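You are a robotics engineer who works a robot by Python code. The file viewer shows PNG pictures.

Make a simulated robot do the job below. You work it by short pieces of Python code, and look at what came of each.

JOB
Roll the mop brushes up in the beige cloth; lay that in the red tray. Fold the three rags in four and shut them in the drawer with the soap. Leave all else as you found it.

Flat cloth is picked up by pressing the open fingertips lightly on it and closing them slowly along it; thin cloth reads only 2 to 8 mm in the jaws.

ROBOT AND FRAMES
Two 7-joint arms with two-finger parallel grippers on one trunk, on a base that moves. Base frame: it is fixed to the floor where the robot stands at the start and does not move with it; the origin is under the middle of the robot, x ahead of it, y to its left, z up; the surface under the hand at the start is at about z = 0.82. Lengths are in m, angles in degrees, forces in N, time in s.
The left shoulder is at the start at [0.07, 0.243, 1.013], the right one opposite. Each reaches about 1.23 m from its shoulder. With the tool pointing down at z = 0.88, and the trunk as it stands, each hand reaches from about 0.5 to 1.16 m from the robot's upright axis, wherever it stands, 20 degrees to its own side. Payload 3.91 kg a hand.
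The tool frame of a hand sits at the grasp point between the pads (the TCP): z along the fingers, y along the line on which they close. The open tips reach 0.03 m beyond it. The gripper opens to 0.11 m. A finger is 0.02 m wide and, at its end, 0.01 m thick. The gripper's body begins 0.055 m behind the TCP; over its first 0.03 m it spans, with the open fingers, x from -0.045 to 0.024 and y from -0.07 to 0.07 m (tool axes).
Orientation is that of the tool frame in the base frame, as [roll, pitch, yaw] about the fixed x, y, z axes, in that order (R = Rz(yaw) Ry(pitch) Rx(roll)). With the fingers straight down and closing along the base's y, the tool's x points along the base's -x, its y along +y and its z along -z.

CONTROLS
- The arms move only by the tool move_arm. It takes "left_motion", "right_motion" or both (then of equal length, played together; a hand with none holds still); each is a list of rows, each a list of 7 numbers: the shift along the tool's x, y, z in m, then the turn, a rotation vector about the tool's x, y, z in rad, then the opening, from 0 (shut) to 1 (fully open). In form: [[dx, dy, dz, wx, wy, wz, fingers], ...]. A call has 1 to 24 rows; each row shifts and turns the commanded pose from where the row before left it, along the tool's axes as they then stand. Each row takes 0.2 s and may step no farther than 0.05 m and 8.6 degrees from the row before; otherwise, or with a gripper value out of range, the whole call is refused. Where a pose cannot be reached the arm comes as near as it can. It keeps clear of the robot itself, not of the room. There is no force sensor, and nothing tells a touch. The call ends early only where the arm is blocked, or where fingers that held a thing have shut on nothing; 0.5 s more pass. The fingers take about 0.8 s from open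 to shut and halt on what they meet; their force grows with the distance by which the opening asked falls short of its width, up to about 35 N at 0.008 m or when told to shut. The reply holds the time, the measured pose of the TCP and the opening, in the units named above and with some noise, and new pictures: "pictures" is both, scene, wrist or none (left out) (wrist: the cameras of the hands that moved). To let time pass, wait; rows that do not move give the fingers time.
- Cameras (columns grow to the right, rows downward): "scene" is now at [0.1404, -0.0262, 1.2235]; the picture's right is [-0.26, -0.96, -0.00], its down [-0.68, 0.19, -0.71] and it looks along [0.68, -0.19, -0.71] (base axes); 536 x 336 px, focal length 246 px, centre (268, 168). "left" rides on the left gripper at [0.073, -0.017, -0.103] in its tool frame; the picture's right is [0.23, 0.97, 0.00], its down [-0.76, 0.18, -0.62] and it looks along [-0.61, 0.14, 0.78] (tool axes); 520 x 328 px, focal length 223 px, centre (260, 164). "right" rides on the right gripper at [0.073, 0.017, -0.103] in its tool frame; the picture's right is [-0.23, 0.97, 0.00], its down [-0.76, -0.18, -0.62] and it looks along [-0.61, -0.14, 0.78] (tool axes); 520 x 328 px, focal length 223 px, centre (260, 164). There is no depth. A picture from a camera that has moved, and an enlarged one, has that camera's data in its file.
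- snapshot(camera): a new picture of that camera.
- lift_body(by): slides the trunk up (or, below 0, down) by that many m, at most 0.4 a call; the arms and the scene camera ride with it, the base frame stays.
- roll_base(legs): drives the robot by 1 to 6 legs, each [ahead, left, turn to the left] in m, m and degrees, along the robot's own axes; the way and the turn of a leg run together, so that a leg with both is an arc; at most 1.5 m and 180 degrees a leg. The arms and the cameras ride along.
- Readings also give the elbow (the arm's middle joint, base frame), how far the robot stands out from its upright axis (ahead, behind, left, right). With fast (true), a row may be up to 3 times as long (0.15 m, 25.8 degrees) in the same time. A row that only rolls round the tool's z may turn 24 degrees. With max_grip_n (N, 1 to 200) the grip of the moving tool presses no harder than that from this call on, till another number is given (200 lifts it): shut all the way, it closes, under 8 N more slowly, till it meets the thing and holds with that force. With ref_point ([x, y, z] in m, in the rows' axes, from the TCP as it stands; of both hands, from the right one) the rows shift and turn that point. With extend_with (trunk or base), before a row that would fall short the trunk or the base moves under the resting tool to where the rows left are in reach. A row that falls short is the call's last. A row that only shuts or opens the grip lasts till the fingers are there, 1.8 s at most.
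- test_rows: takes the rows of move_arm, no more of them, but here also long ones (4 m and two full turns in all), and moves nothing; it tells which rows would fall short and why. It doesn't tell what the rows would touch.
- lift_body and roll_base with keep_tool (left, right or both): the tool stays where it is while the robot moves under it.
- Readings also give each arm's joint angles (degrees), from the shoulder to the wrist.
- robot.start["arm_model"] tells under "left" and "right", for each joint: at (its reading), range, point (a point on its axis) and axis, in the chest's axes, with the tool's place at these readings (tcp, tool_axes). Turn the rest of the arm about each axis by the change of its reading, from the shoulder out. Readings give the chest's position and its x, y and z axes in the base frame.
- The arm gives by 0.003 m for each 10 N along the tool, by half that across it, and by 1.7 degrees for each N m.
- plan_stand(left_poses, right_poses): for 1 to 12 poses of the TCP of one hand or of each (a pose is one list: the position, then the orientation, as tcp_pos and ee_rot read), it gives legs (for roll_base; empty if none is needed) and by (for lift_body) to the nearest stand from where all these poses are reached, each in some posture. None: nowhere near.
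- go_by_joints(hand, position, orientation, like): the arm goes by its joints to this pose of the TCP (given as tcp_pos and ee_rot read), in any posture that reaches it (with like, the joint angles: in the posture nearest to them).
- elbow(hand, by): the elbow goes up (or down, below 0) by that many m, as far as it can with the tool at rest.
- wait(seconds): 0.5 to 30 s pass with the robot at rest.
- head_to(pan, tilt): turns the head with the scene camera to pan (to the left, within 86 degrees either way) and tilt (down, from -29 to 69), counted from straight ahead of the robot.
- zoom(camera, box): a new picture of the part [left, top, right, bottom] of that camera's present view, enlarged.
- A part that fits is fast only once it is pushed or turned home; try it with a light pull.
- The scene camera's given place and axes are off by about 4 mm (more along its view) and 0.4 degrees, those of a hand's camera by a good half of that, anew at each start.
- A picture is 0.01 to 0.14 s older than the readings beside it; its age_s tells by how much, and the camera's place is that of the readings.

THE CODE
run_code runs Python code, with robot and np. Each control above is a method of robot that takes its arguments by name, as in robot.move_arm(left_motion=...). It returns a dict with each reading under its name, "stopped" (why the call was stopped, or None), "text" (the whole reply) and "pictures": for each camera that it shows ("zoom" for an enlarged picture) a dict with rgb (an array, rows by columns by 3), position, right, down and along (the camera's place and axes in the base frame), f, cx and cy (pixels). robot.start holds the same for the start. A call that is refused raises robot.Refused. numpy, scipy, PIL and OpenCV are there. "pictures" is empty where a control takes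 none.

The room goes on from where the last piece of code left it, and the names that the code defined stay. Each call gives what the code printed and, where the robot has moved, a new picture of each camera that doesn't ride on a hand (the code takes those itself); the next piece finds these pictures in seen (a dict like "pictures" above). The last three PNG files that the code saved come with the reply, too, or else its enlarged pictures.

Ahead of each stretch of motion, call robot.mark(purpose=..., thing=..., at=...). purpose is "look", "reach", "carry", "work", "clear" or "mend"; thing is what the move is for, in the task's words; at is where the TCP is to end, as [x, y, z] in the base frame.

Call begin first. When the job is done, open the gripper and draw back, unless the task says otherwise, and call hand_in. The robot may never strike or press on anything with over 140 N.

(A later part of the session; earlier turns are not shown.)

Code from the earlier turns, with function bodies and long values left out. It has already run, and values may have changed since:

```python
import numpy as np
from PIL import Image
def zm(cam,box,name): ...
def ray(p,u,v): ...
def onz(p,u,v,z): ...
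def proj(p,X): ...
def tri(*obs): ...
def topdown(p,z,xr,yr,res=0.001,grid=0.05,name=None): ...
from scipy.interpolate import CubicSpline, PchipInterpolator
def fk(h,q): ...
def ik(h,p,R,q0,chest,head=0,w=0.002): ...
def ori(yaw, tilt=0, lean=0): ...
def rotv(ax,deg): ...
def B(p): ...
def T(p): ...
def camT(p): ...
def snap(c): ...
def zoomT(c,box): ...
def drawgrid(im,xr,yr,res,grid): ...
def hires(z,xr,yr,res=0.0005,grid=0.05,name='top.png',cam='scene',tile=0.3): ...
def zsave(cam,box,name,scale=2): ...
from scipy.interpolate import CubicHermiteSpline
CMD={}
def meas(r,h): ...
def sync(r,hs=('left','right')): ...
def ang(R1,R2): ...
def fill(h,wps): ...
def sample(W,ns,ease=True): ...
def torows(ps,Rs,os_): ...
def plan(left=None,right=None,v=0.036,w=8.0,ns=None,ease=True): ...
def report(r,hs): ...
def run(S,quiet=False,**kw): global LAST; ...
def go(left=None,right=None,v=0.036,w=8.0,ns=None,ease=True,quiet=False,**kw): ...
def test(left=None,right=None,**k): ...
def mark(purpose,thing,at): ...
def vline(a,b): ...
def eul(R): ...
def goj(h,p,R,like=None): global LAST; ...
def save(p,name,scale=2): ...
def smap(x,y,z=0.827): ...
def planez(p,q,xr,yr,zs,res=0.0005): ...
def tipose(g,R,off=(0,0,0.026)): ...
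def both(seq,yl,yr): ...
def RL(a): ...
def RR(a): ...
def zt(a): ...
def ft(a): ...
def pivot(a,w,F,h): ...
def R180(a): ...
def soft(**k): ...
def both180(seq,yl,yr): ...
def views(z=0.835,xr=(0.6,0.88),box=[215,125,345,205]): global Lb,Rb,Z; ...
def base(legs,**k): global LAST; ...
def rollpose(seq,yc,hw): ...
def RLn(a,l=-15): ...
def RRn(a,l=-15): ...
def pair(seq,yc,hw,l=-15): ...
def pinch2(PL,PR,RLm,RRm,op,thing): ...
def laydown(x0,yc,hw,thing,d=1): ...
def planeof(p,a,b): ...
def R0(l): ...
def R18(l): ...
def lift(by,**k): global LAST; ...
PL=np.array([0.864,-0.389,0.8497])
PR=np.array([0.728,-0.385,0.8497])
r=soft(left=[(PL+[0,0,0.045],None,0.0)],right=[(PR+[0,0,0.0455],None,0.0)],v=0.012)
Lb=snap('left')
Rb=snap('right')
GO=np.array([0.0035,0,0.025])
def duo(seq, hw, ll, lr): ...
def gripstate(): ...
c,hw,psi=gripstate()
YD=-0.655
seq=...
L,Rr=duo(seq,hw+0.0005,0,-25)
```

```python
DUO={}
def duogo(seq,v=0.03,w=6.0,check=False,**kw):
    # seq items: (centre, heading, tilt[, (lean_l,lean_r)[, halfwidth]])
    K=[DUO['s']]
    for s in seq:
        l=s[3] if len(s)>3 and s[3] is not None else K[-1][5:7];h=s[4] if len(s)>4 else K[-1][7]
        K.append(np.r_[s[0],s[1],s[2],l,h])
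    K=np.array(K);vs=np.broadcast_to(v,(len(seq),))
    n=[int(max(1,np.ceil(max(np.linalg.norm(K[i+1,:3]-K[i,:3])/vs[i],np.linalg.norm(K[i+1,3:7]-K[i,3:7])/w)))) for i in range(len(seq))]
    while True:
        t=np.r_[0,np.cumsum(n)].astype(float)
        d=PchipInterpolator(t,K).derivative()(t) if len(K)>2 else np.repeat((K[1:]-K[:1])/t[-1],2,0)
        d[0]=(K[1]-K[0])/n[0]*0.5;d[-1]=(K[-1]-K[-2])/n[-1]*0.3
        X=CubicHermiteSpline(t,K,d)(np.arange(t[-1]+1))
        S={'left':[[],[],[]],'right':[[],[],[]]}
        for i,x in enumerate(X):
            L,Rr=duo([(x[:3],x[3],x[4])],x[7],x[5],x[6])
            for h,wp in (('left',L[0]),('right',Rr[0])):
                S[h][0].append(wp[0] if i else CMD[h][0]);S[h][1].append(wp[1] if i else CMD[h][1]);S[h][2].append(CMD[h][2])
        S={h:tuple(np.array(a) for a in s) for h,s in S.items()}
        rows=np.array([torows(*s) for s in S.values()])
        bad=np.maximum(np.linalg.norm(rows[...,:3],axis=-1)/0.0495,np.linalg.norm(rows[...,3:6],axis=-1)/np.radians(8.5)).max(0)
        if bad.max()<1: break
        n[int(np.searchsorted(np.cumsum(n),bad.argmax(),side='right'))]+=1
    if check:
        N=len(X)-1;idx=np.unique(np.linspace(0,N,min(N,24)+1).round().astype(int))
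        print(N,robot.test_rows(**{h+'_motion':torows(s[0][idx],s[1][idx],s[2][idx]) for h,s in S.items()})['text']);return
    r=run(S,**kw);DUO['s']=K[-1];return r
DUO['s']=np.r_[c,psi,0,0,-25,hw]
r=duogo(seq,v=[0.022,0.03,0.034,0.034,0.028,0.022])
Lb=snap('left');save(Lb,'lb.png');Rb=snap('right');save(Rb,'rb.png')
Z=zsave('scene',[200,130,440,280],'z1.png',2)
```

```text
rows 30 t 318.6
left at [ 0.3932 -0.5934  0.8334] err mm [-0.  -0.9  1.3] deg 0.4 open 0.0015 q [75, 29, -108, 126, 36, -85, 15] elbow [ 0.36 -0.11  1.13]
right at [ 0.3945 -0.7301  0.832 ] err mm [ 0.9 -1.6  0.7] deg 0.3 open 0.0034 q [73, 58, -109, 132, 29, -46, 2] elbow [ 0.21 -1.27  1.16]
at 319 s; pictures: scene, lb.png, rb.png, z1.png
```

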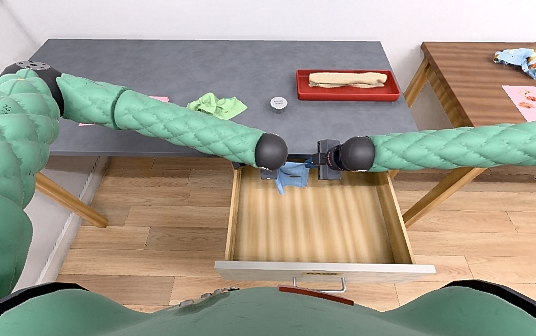

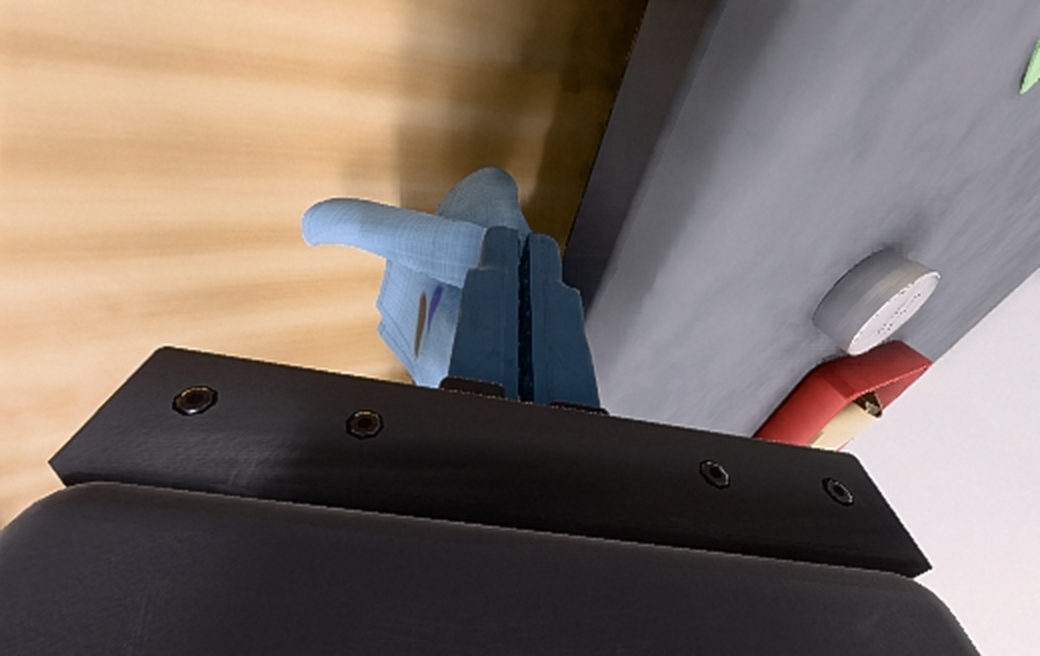

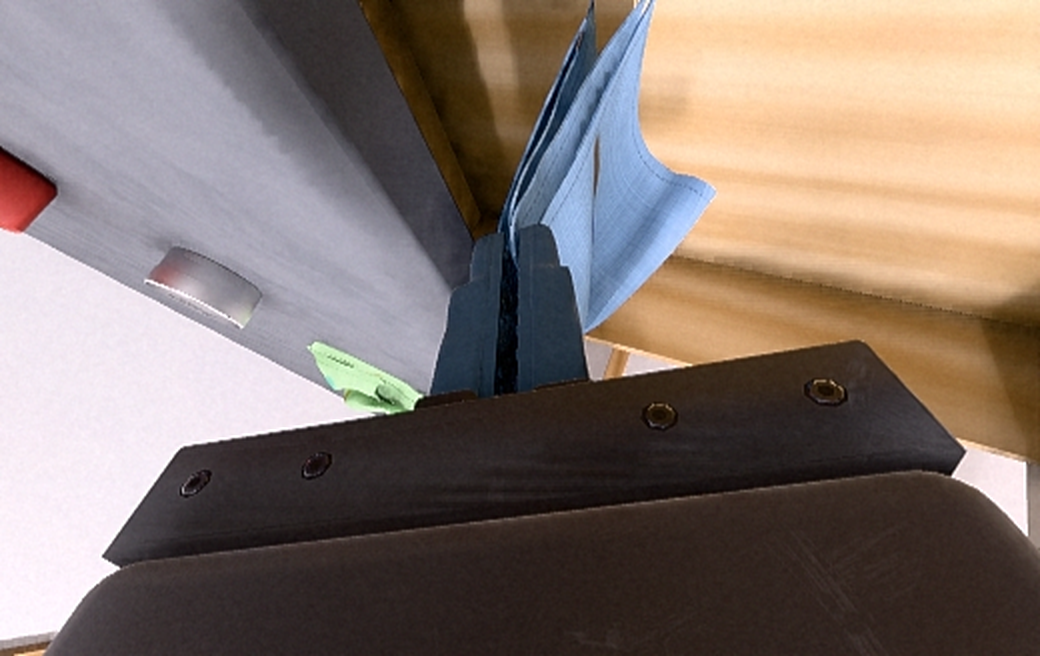

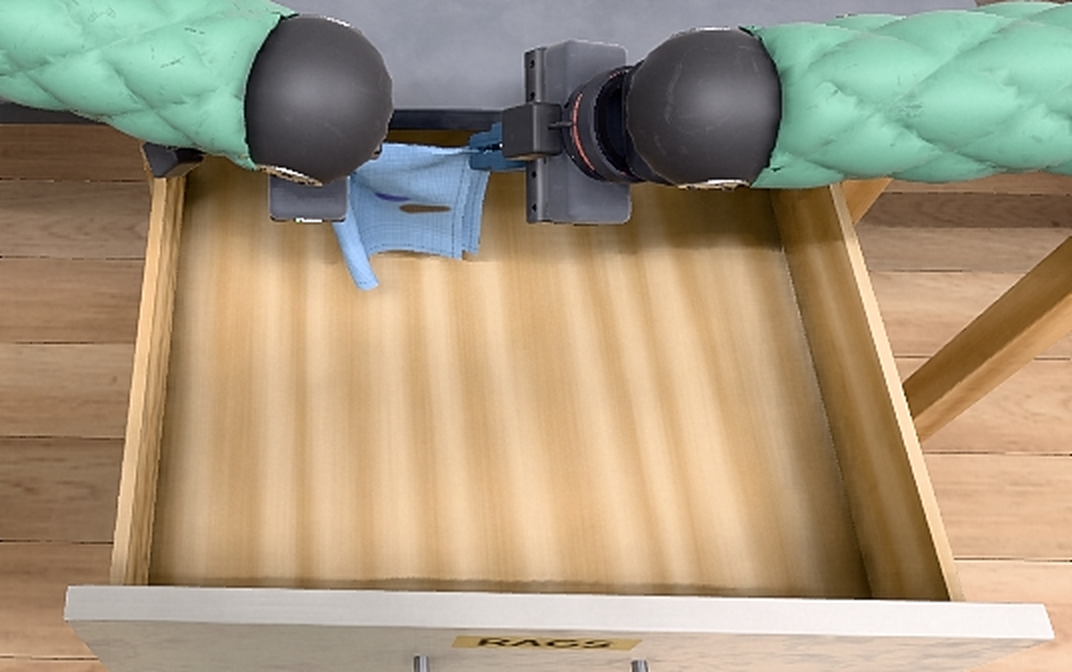

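```python
gl=CMD['left'][0]+CMD['left'][1]@GO
nc=tri((Lb,310/2,222/2),(Rb,710/2,186/2),(Z,368/2,286/2));print('near crease corner',nc,np.linalg.norm(nc[0]-gl),gl)
o,d=ray(Lb,492/2,172/2)
for t in np.arange(0.2,0.29,0.01): print(o+d*t,round(np.linalg.norm(o+d*t-gl),3))
print('open corner',tri((Rb,652/2,2/2),(Z,470/2,256/2)))
# floor: junction of left wall and floor
o1,n1=planeof(Rb,(690/2,258/2),(1000/2,318/2));o2,n2=planeof(Z,(180/2,260/2),(152/2,570/2))
x=0.3;print('left junction y,z',np.linalg.solve(np.array([n1[[1,2]],n2[[1,2]]]),[n1@o1-n1[0]*x,n2@o2-n2[0]*x]))
print(planez(Lb,Rb,(0.20,0.33),(-0.76,-0.56),np.arange(0.61,0.65,0.001),0.001))
print(planez(Z,Rb,(0.20,0.33),(-0.76,-0.56),np.arange(0.61,0.65,0.001),0.001))
```

```text
near crease corner (array([ 0.3578, -0.638 ,  0.6961]), [0.003, 0.0019, 0.0036]) 0.13265333621065403 [ 0.405  -0.5889  0.81  ]
[ 0.4203 -0.5875  0.7513] 0.061
[ 0.4249 -0.5908  0.743 ] 0.07
[ 0.4294 -0.5941  0.7348] 0.079
[ 0.4339 -0.5974  0.7265] 0.089
[ 0.4384 -0.6007  0.7182] 0.098
[ 0.4429 -0.6041  0.7099] 0.108
[ 0.4475 -0.6074  0.7016] 0.118
[ 0.452  -0.6107  0.6934] 0.128
[ 0.4565 -0.614   0.6851] 0.137
open corner (array([ 0.399 , -0.7207,  0.677 ]), [0.0008, 0.0008])
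left junction y,z [-0.4785  0.6327]
(np.float64(0.611), np.float64(0.0809628657993366))
(np.float64(0.64), np.float64(0.07235298477585836))
at 319 s; pictures: none, as the robot has not moved
```

```python
mark('carry','blue rag into the drawer',[0.34,YD+0.066,0.76])
r=duogo([([0.432,YD,0.768],90,-42),([0.40,YD,0.752],90,-40),([0.355,YD,0.738],90,-36)],v=[0.016,0.012,0.012])
def look2():
    global Lb,Rb,Z
    Lb=snap('left');save(Lb,'lb.png');Rb=snap('right');save(Rb,'rb.png')
    Z=zsave('scene',[220,140,400,255],'z1.png',2)
look2()
```

```text
rows 11 t 321.7
left at [ 0.3396 -0.5939  0.7599] err mm [-0.7 -1.5  1.7] deg 0.4 open 0.0015 q [68, 27, -116, 126, 18, -89, 23] elbow [ 0.35 -0.13  1.06]
right at [ 0.3409 -0.7293  0.7583] err mm [ 0.1 -0.9  0.8] deg 0.3 open 0.0032 q [58, 58, -108, 132, 2, -48, 10] elbow [ 0.17 -1.27  1.09]
at 322 s; pictures: scene, lb.png, rb.png, z1.png
```

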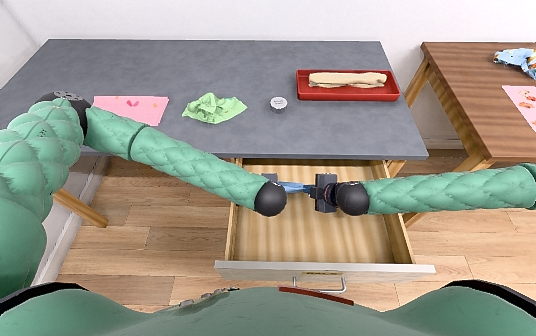

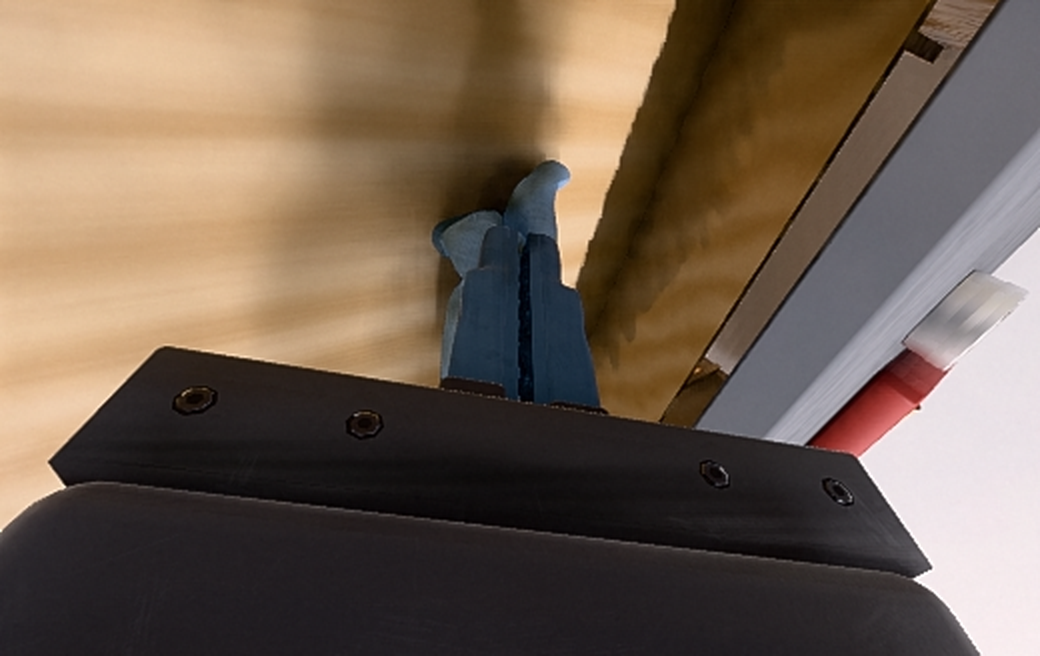

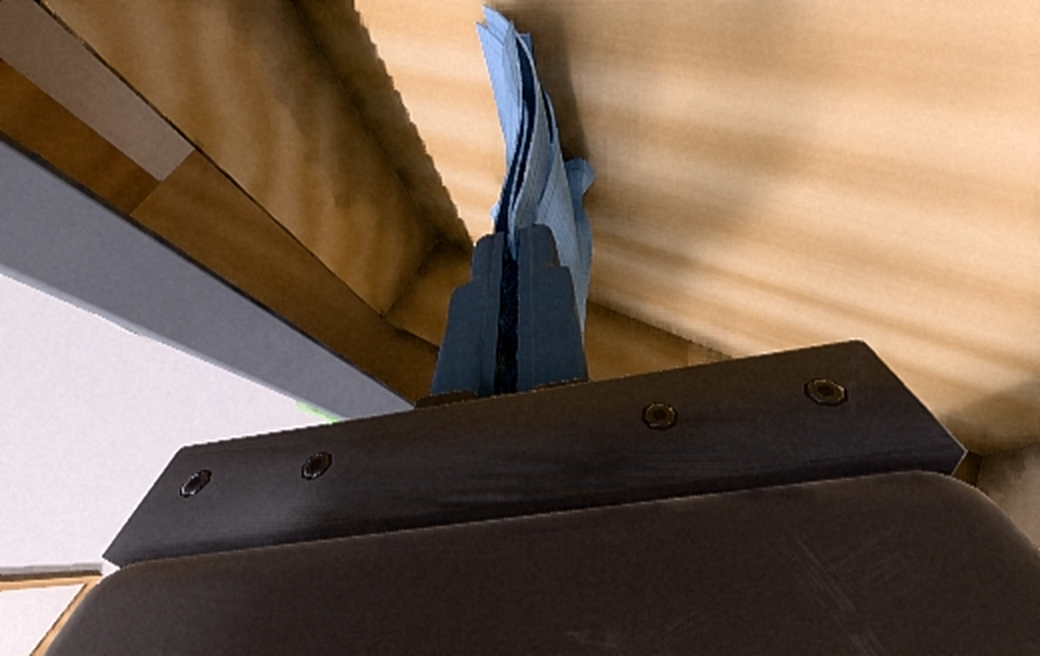

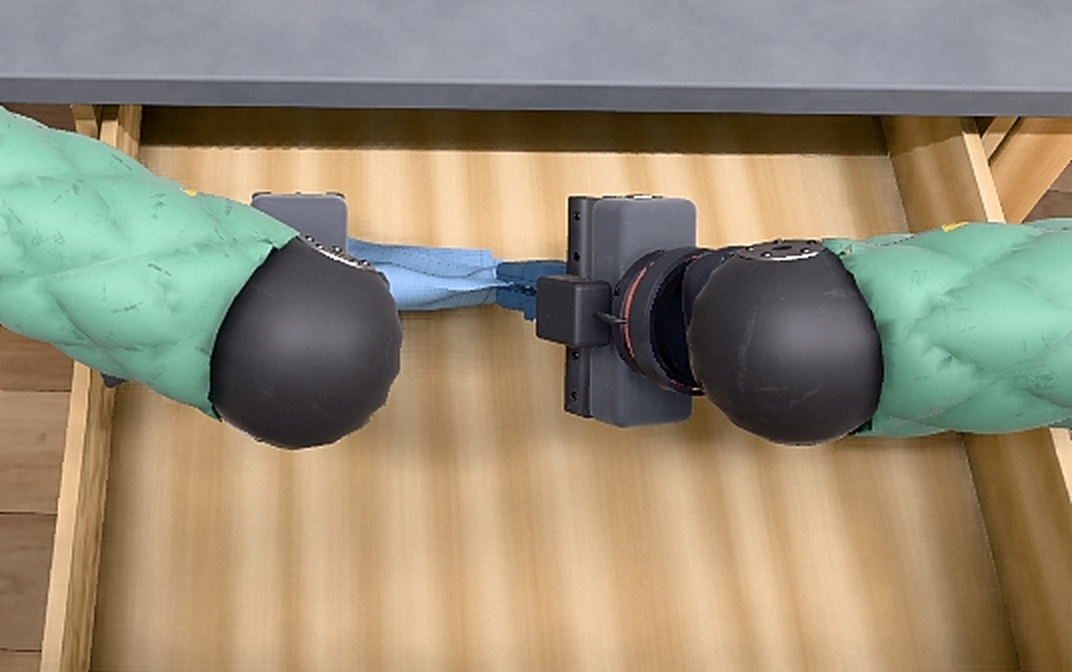

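```python
print(tri((Lb,437/2,238/2),(Rb,585/2,168/2)),onz(Lb,555/2,165/2,0.64),onz(Rb,487/2,8/2,0.634))
mark('carry','blue rag into the drawer',[0.255,YD+0.066,0.67])
r=duogo([([0.318,YD,0.712],90,-35),([0.283,YD,0.672],90,-33),([0.262,YD,0.650],90,-31)],v=[0.014,0.014,0.01])
look2()
```

```text
(array([ 0.3877, -0.6474,  0.6339]), [0.0023, 0.0023]) [ 0.4544 -0.6025  0.64  ] [ 0.4308 -0.7284  0.634 ]
rows 12 t 324.6
left at [ 0.2484 -0.5938  0.6732] err mm [-0.7 -1.4  1.8] deg 0.4 open 0.0015 q [59, 24, -121, 124, 12, -90, 28] elbow [ 0.31 -0.15  0.99]
right at [ 0.2503 -0.7291  0.6716] err mm [ 0.7 -0.6  0.9] deg 0.2 open 0.0032 q [48, 56, -110, 130, -8, -48, 16] elbow [ 0.14 -1.26  1.03]
at 325 s; pictures: scene, lb.png, rb.png, z1.png
```

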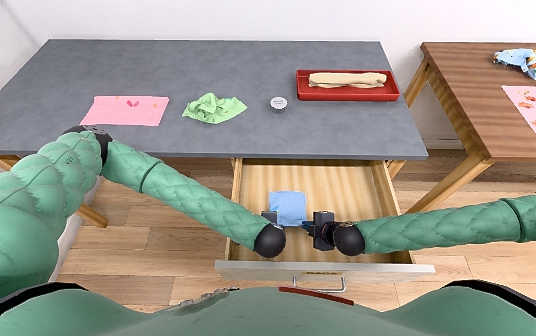

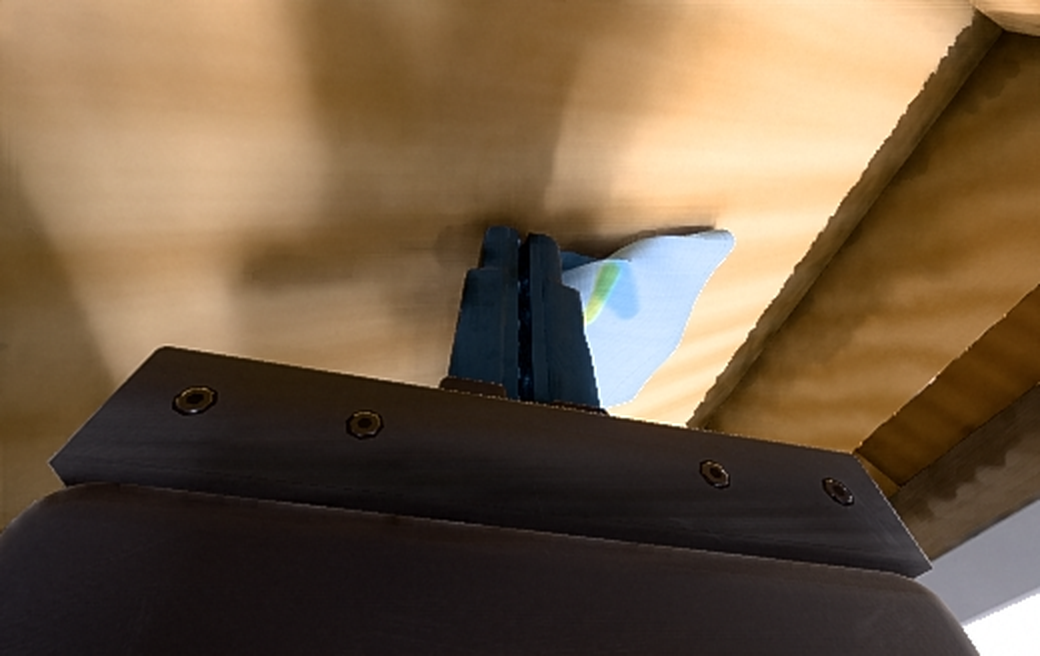

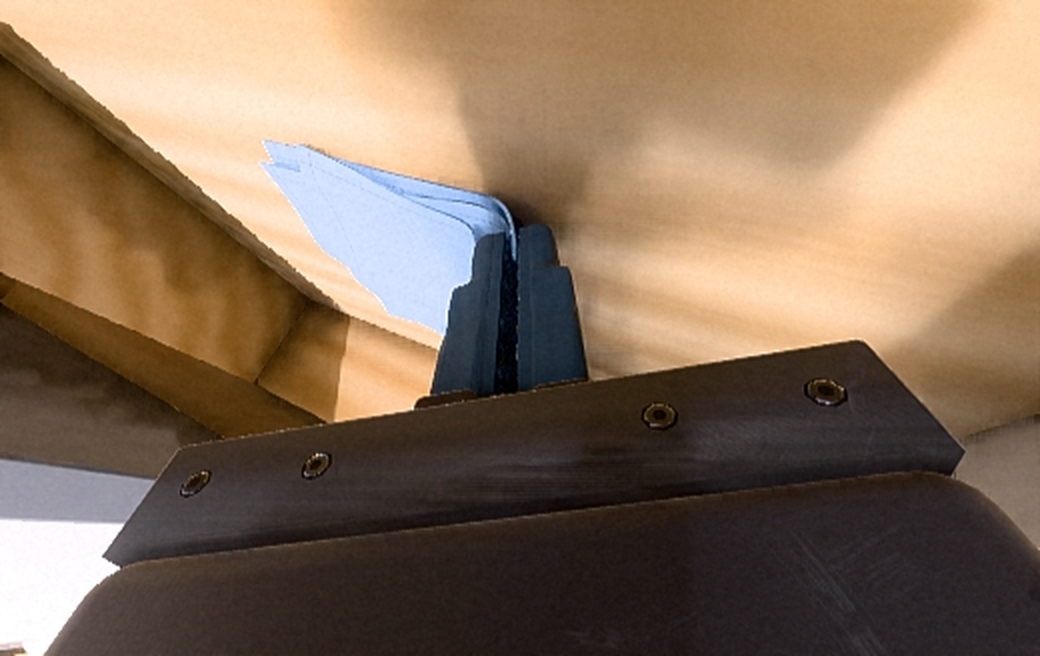

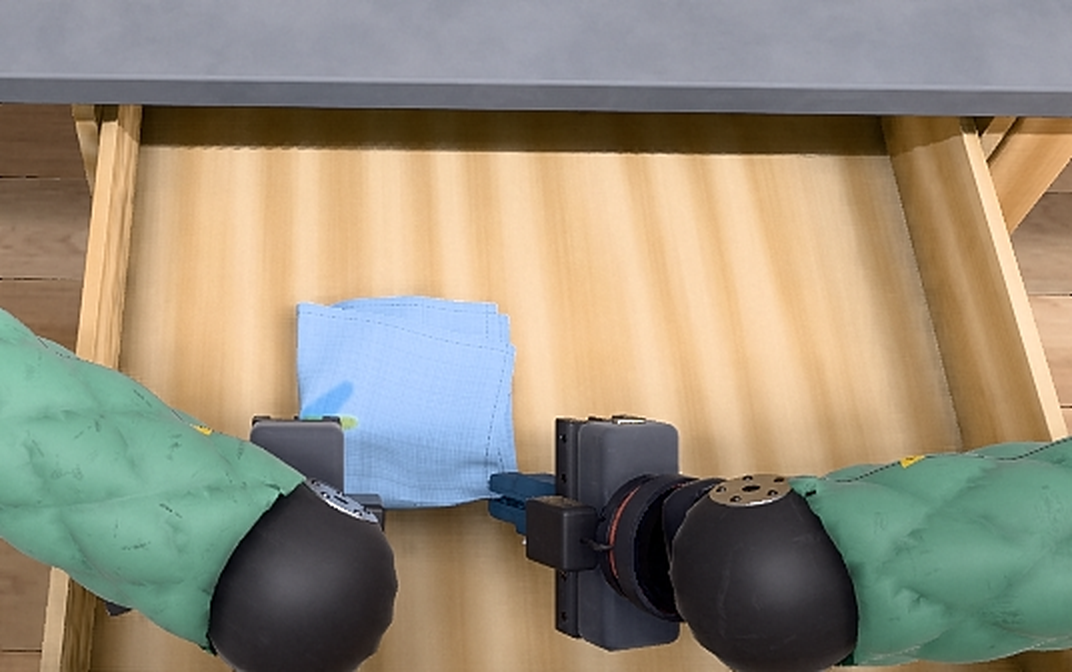

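```python
pl,pr=CMD['left'][0].copy(),CMD['right'][0].copy()
Rl,Rq=CMD['left'][1],CMD['right'][1]
mark('clear','blue rag',[0.30,-0.56,0.88])
r=soft(left=[(pl+[0.002,0,0.002],None,0.018)],right=[(pr+[0.002,0,0.002],None,0.018)],ns=[2],quiet=True)
L=[(pl+[-0.002,0.018,0.012],),(pl+[0.0,0.02,0.06],rotv([0,1,0],8)@Rl),([0.33,-0.55,0.87],RLn(-10,-5))]
Rr=[(pr+[-0.002,-0.026,0.012],),(pr+[0.0,-0.035,0.06],rotv([0,1,0],8)@Rq),([0.33,-0.78,0.87],RRn(-10,-15))]
r=soft(left=L,right=Rr,v=[0.008,0.02,0.035])
Z=zsave('scene',[250,170,330,240],'z1.png',2)
hires(0.638,(0.2,0.46),(-0.8,-0.52),res=0.0004,grid=0.02,name='t1.png',tile=0.4);
```

```text
rows 12 t 329.0
left at [ 0.3299 -0.5506  0.8713] err mm [-0.1 -0.6  1.3] deg 0.4 open 0.0176 q [77, 38, -105, 133, 55, -78, 10] elbow [ 0.32 -0.04  1.15]
right at [ 0.3308 -0.7809  0.8704] err mm [ 0.8 -0.9  0.4] deg 0.4 open 0.0182 q [82, 62, -112, 138, 56, -57, -7] elbow [ 0.18 -1.29  1.21]
at 329 s; pictures: scene, z1.png, t1.png
```

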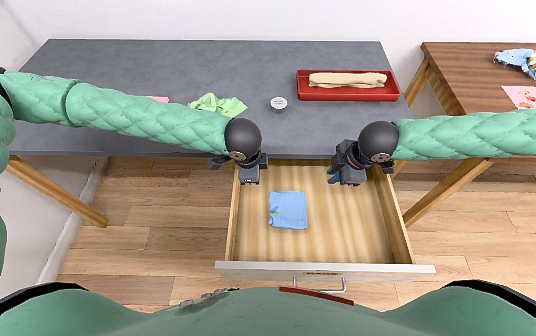

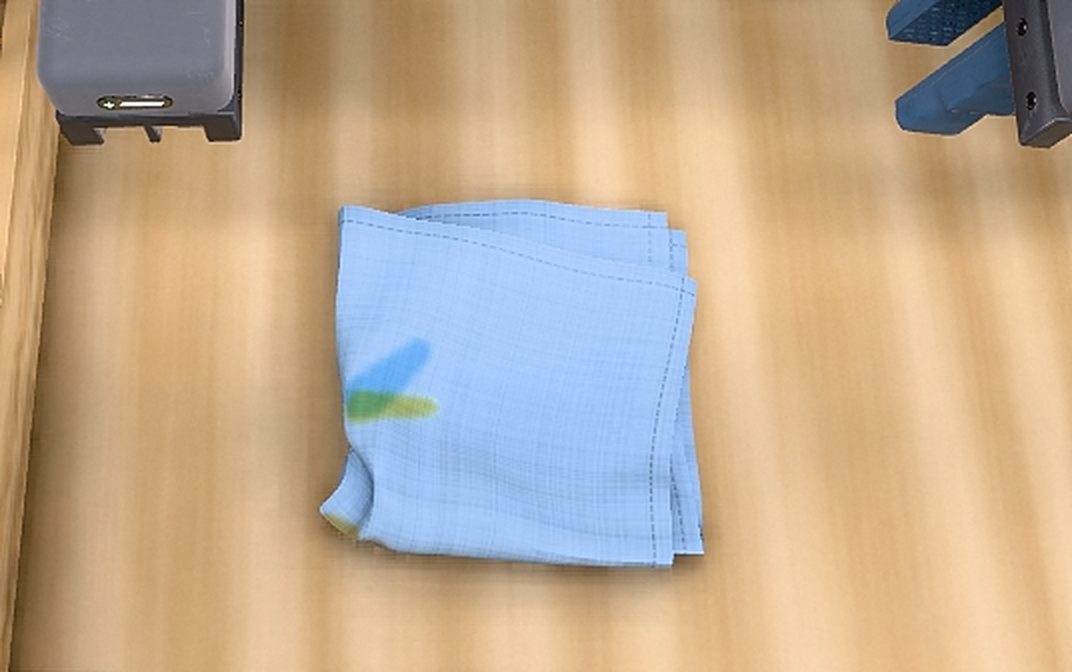

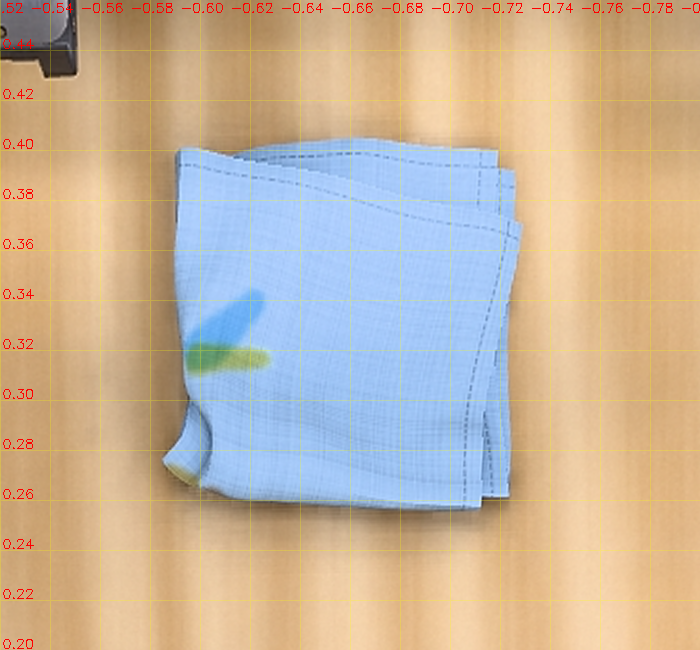

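```python
Lb=snap('left');Rb=snap('right')
for nm,p in (('left',Lb),('right',Rb)):
    uv=proj(p,np.array([[0.25,-0.58,0.635],[0.41,-0.58,0.635],[0.25,-0.74,0.635],[0.41,-0.74,0.635]]))
    box=[max(0,uv[:,0].min()-8),max(0,uv[:,1].min()-8),min(520,uv[:,0].max()+8),min(328,uv[:,1].max()+8)];print(box)
    zsave(nm,box,nm+'.png',2)
```

```text
[np.float64(160.6674467659247), np.float64(34.481992677869115), np.float64(291.9393544233542), np.float64(154.3271794492489)]
[np.float64(221.8450095145316), np.float64(10.426504586753168), np.float64(361.013029619174), np.float64(130.72505253561647)]
at 329 s; pictures: left.png, right.png
```

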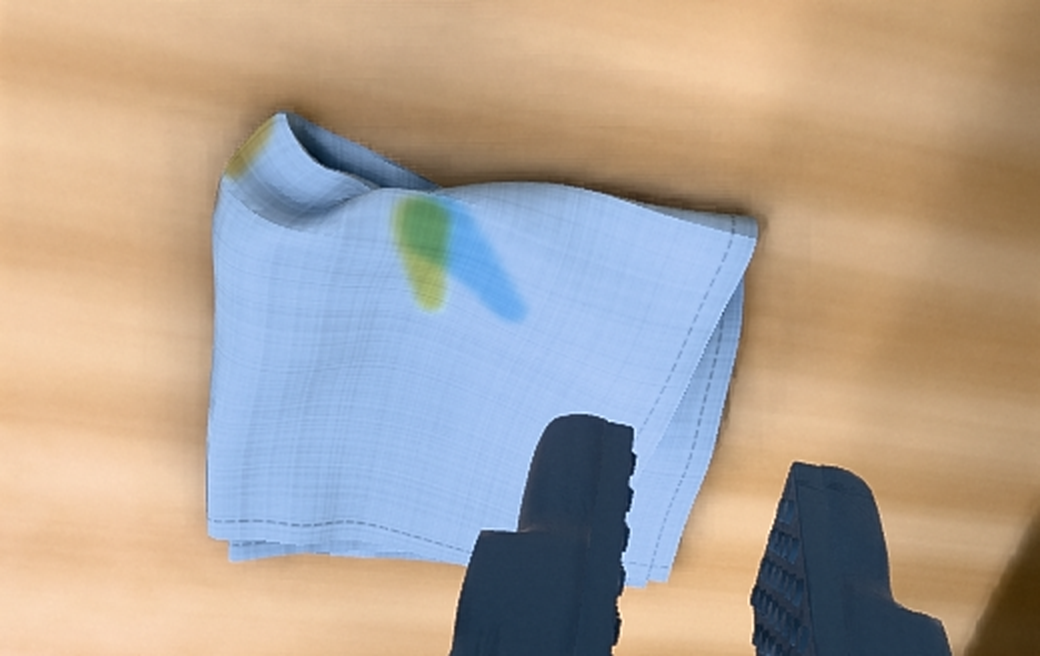

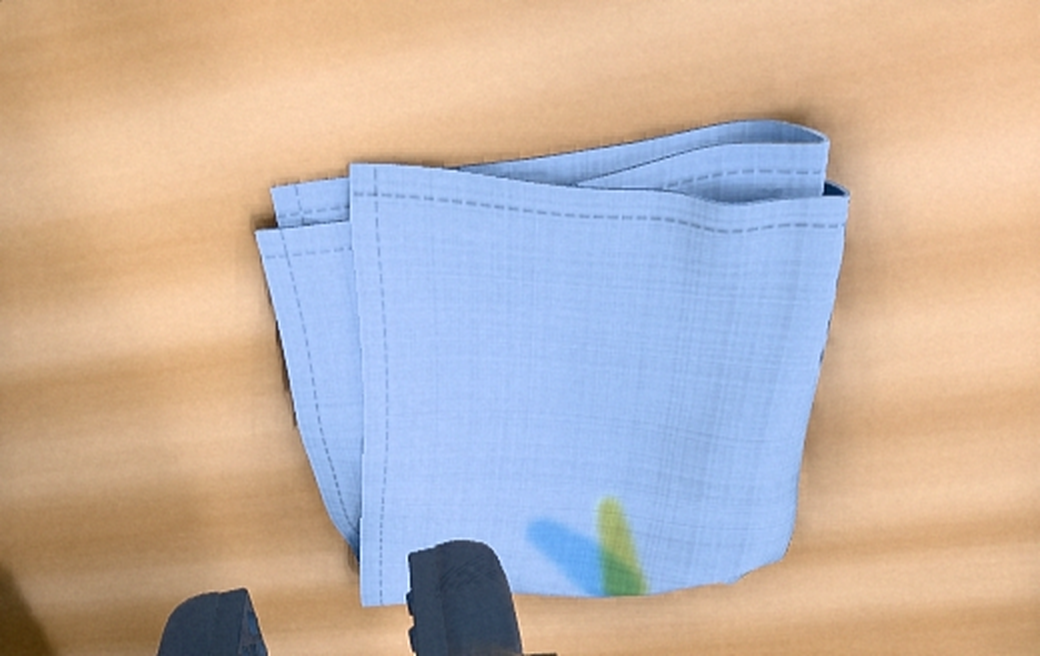

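```python
Z=zsave('scene',[160,70,265,145],'z1.png')
cl=onz(Z,267/2,415/2,0.822);cl2=onz(Z,325/2,300/2,0.824);cr=onz(Z,856/2,338/2,0.822);cr2=onz(Z,738/2,243/2,0.824)
print(cl,cl2,cr,cr2)
def cornerpose(c,c2,side):
    e=c2-c;e[2]=0;e/=np.linalg.norm(e);n=side*np.array([-e[1],e[0],0])
    P=c+e*0.027-n*0.005;P[2]=0.8502
    return P,ori(np.degrees(np.arctan2(n[1],n[0])),0,-15),e,n
PL,RgL,eL,nL=cornerpose(cl,cl2,1);PR,RgR,eR,nR=cornerpose(cr,cr2,-1);print(PL,PR,nL,nR)
mark('mend','corners of the green rag',PL+[0,0,0.05])
L=[([0.45,-0.41,0.935],RLn(0),0.032),(PL+[0,0,0.05],RgL)]
Rr=[([0.47,-0.66,0.935],RRn(0),0.032),(PR+[0,0,0.05],RgR)]
r=go(left=L,right=Rr,v=0.036)
Lb=snap('left');save(Lb,'lb.png');Rb=snap('right');save(Rb,'rb.png')
```

```text
[ 0.605  -0.2714  0.822 ] [ 0.6707 -0.2827  0.824 ] [ 0.6533 -0.5071  0.822 ] [ 0.7088 -0.4532  0.824 ]
[ 0.6308 -0.2809  0.8502] [ 0.6692 -0.4847  0.8502] [0.1694 0.9856 0.    ] [ 0.6968 -0.7173 -0.    ]
rows 14 t 333.0
left at [ 0.6304 -0.2818  0.9014] err mm [-0.3 -0.9  1.2] deg 0.3 open 0.0316 q [82, 52, -96, 94, 97, -70, -61] elbow [0.24 0.06 1.21]
right at [ 0.6699 -0.4854  0.9003] err mm [ 0.8 -0.7  0.1] deg 0.4 open 0.0322 q [84, 16, -99, 76, 102, -74, -76] elbow [ 0.43 -0.94  1.2 ]
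at 333 s; pictures: scene, z1.png, lb.png, rb.png
```

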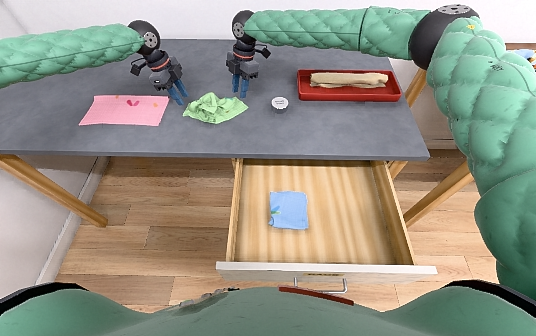

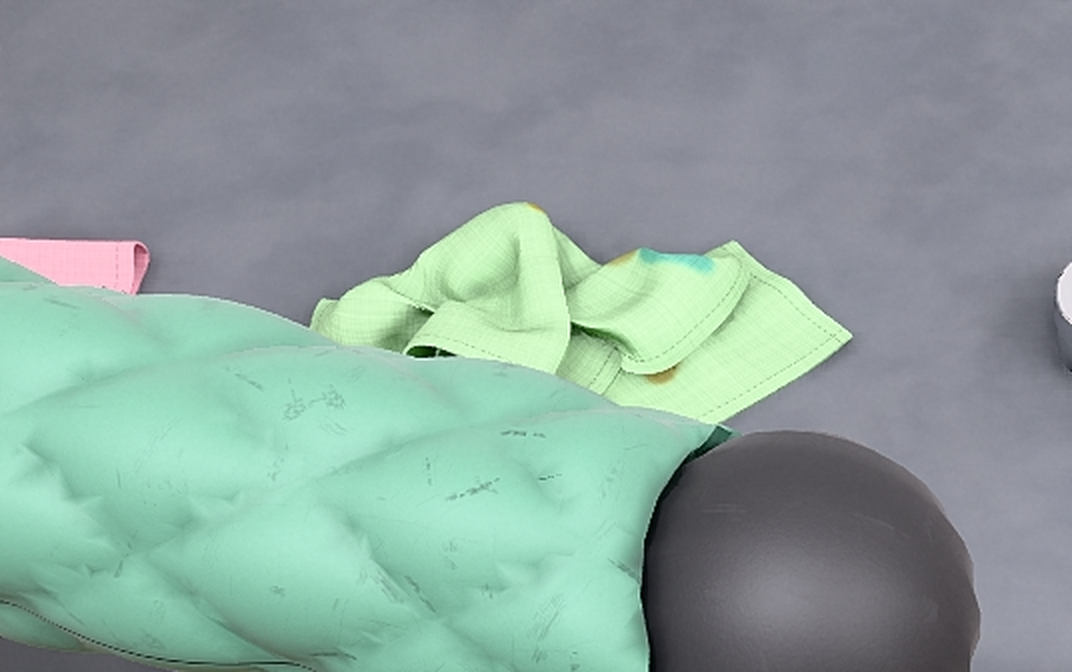

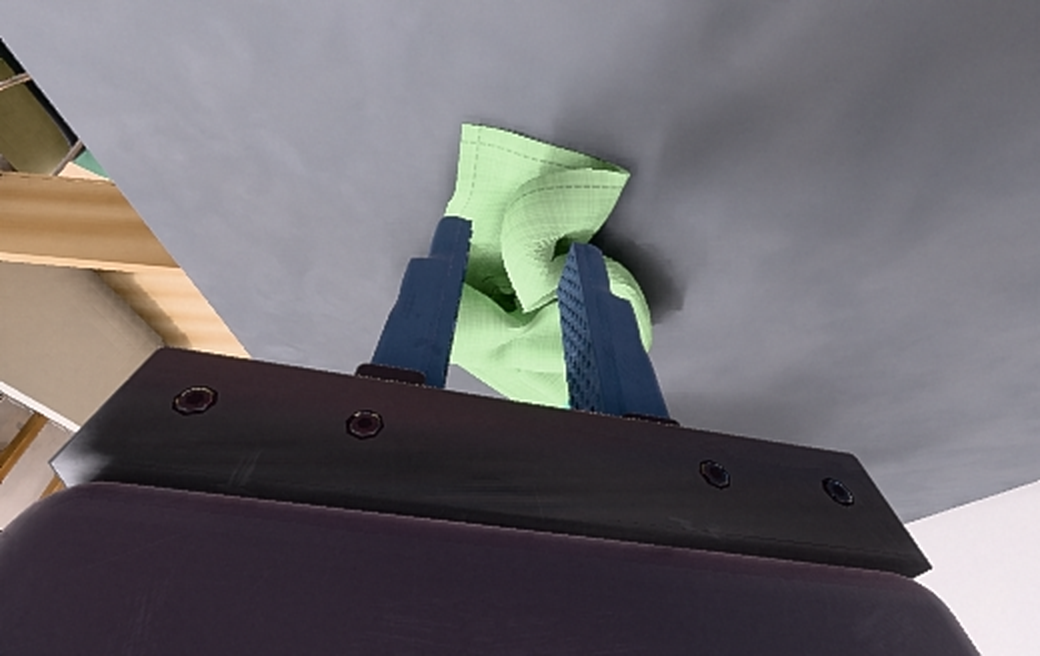

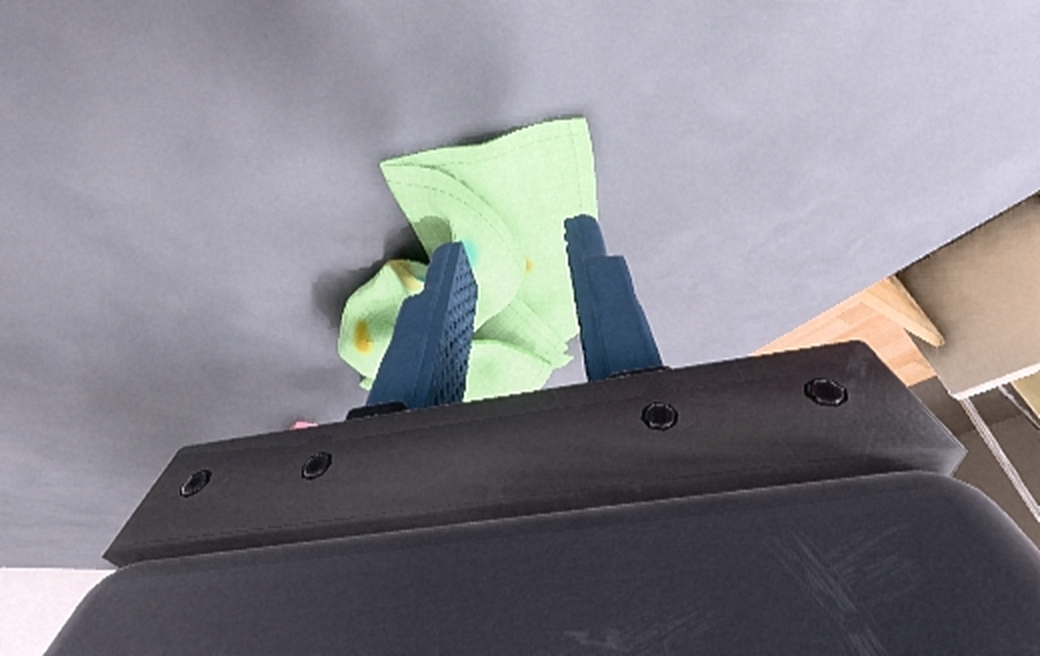

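```python
a=topdown(Lb,0.823,(0.56,0.72),(-0.37,-0.24),0.0002,0.01);b=topdown(Rb,0.823,(0.58,0.74),(-0.54,-0.41),0.0002,0.01)
Image.fromarray(np.hstack([a,b])).save('t1.png')
Z=zsave('scene',[175,85,250,132],'z1.png')
```

```text
Traceback (most recent call last):
  File "code89", line 3, in <module>
    Image.fromarray(np.hstack([a,b])).save('t1.png')
                    ~~~~~~~~~^^^^^^^
ValueError: all the input array dimensions except for the concatenation axis must match exactly, but along dimension 0, the array at index 0 has size 800 and the array at index 1 has size 801
at 333 s; pictures: none, as the robot has not moved
```

```python
Image.fromarray(np.hstack([a[:800],b[:800]])).save('t1.png')
Z=zsave('scene',[175,85,250,132],'z1.png')
```

```text
at 333 s; pictures: t1.png, z1.png
```

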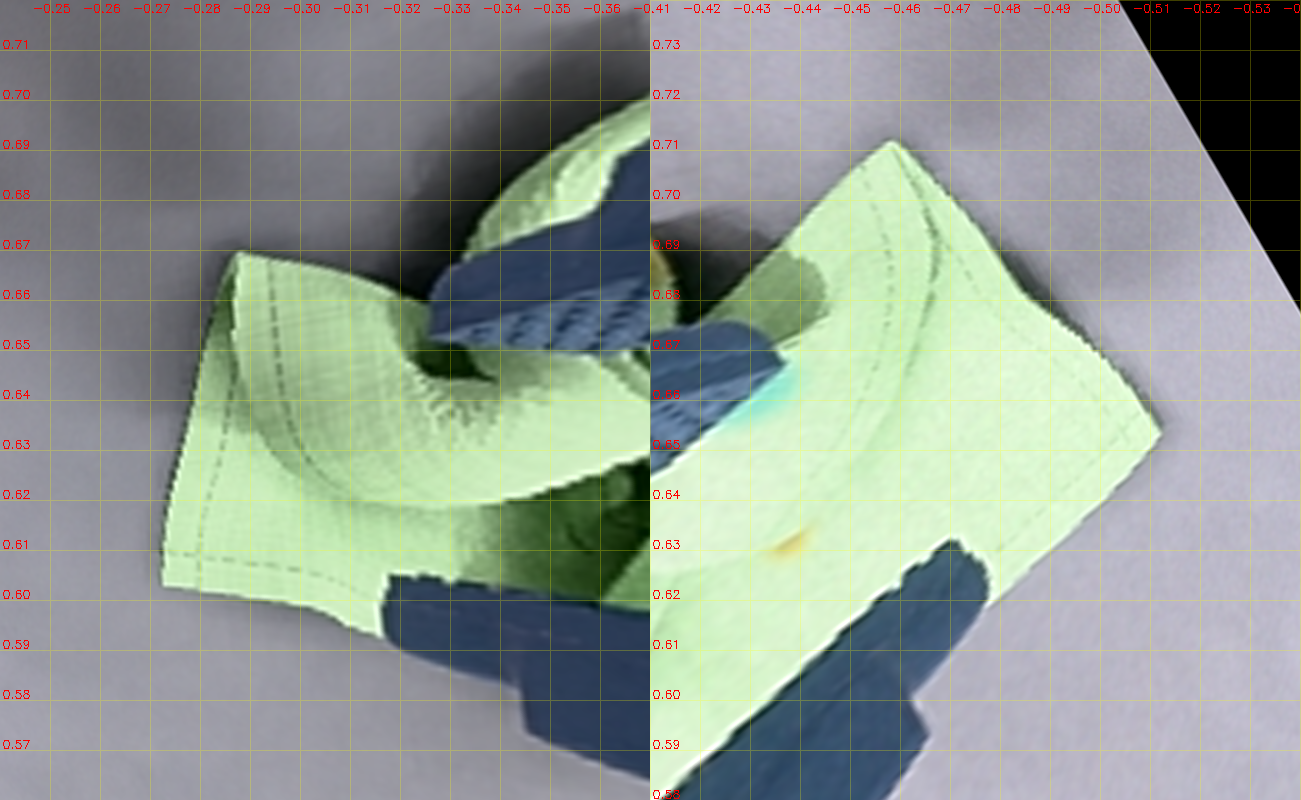

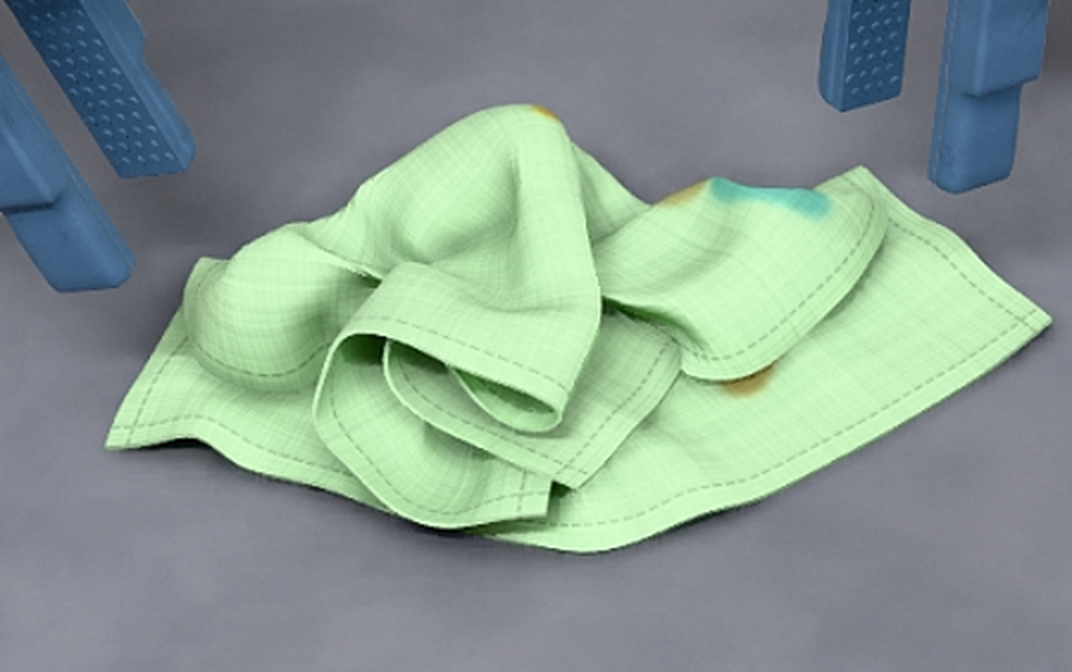

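```python
PL,RgL,eL,nL=cornerpose(np.array([0.603,-0.2725,0.822]),np.array([0.5925,-0.317,0.822]),-1)
PR,RgR,eR,nR=cornerpose(np.array([0.653,-0.512,0.822]),np.array([0.620,-0.478,0.822]),1)
PL-=eL*0.002;PR-=eR*0.002;PL[2]=0.8497;PR[2]=0.8502
print(PL,PR,nL,nR)
mark('mend','corners of the green rag',PL)
r=go(left=[(PL+[0,0,0.03],RgL,0.028),(PL+[0,0,0.008],),(PL,)],right=[(PR+[0,0,0.03],RgR,0.028),(PR+[0,0,0.008],),(PR,)],v=[0.02,0.012,0.005])
r=soft(left=[(PL,None,0.004),(None,None,0.0)],right=[(PR,None,0.004),(None,None,0.0)],ns=[6,1],ease=False,max_grip_n=22)
r=soft(left=[(PL+[0.005,0,0.055],None,0.0)],right=[(PR+[-0.005,0.003,0.055],None,0.0)],v=0.016)
Lb=snap('left');save(Lb,'lb.png');Rb=snap('right');save(Rb,'rb.png')
```

```text
[ 0.6021 -0.298   0.8497] [ 0.6392 -0.4906  0.8502] [-0.9733  0.2296 -0.    ] [-0.7176 -0.6965  0.    ]
rows 16 t 336.9
left at [ 0.6018 -0.2986  0.8523] err mm [-0.3 -0.6  2.6] deg 0.1 open 0.0258 q [78, 54, -99, 105, 67, -63, 44] elbow [0.23 0.07 1.19]
right at [ 0.6402 -0.4908  0.853 ] err mm [ 1.1 -0.2  2.8] deg 0.1 open 0.0265 q [86, 19, -108, 90, 77, -57, 33] elbow [ 0.42 -0.97  1.22]
rows 7 t 344.7
left at [ 0.6018 -0.2985  0.8523] err mm [-0.3 -0.5  2.6] deg 0.1 open 0.0022 q [78, 54, -99, 105, 67, -63, 44] elbow [0.23 0.07 1.19]
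right at [ 0.6401 -0.4907  0.8529] err mm [ 0.9 -0.1  2.7] deg 0.2 open 0.0022 q [86, 19, -108, 90, 77, -57, 33] elbow [ 0.42 -0.97  1.21]
rows 4 t 346.1
left at [ 0.6069 -0.2987  0.9061] err mm [-0.2 -0.7  1.4] deg 0.1 open 0.0024 q [82, 55, -97, 107, 70, -66, 43] elbow [0.22 0.08 1.21]
right at [ 0.6351 -0.4878  0.906 ] err mm [ 0.9 -0.3  0.8] deg 0.3 open 0.0024 q [89, 20, -107, 93, 80, -60, 34] elbow [ 0.42 -0.97  1.25]
at 346 s; pictures: scene, lb.png, rb.png
```

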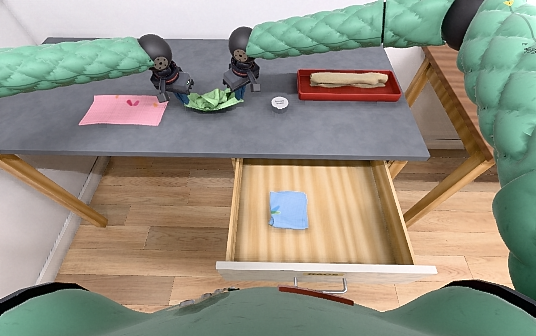

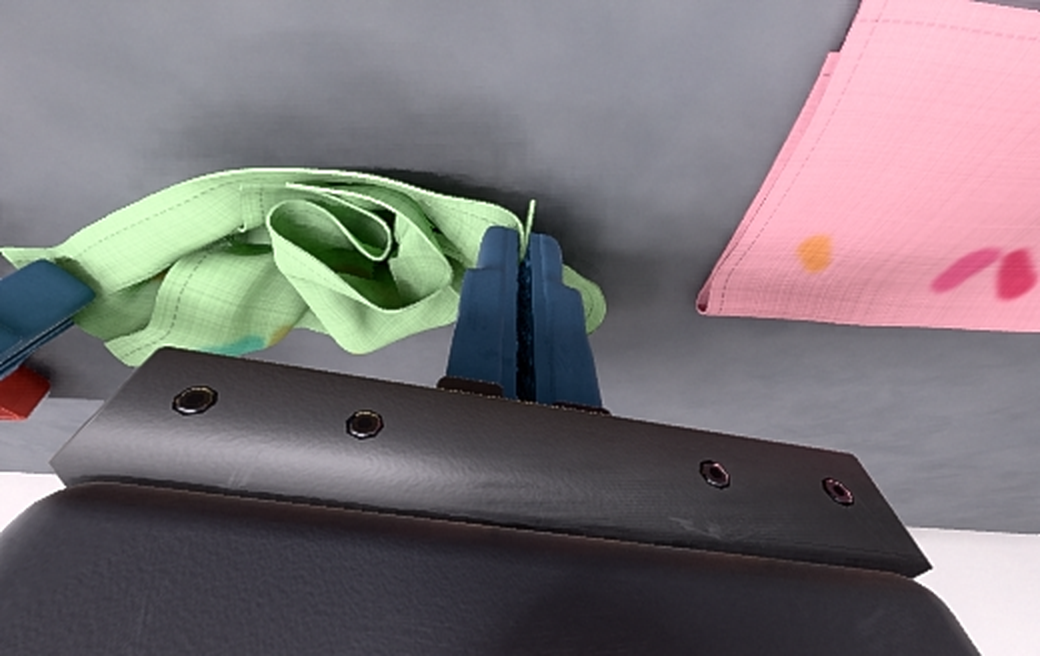

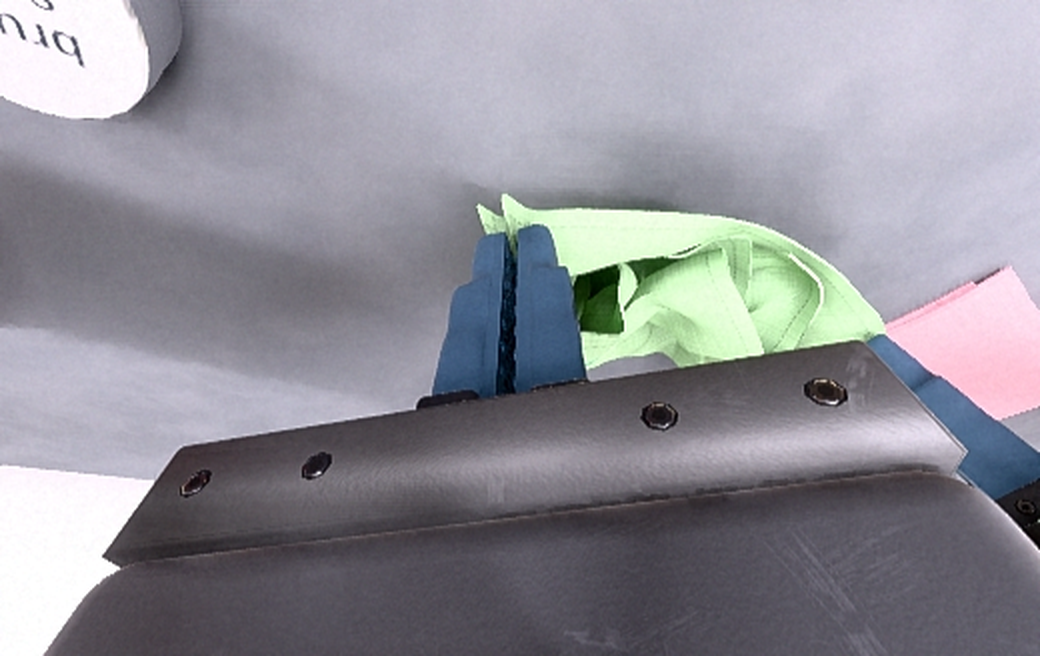

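```python
YG=-0.395
def p180(seq,yc,hw):
    return [([x,yc+hw,z],R180(a)) for x,z,a in seq],[([x,yc-hw,z],R180(a)) for x,z,a in seq]
L,Rr=p180([(0.65,1.02,-5),(0.72,1.13,8),(0.82,1.15,10)],YG,0.1015)
mark('mend','spread the green rag',L[-1][0])
test(left=L,right=Rr)
r=soft(left=L,right=Rr,v=0.026)
Lb=snap('left');Rb=snap('right')
Image.fromarray(np.hstack([Lb['rgb'],Rb['rgb']])).resize((1768,558),Image.LANCZOS).save('lr.png')
Z=zsave('scene',[140,0,300,110],'z1.png')
```

```text
13 rows; every row is in reach
rows 16 t 350.0
left at [ 0.82   -0.2946  1.1521] err mm [ 0.  -1.1  2.1] deg 0.3 open 0.0024 q [96, 30, -92, 57, 99, -102, 27] elbow [ 0.37 -0.11  1.32]
right at [ 0.8219 -0.4961  1.1512] err mm [1.9 0.4 1.2] deg 0.3 open 0.0024 q [98, 1, -97, 41, 107, -99, 41] elbow [ 0.44 -0.8   1.33]
at 352 s; pictures: scene, lr.png, z1.png
```

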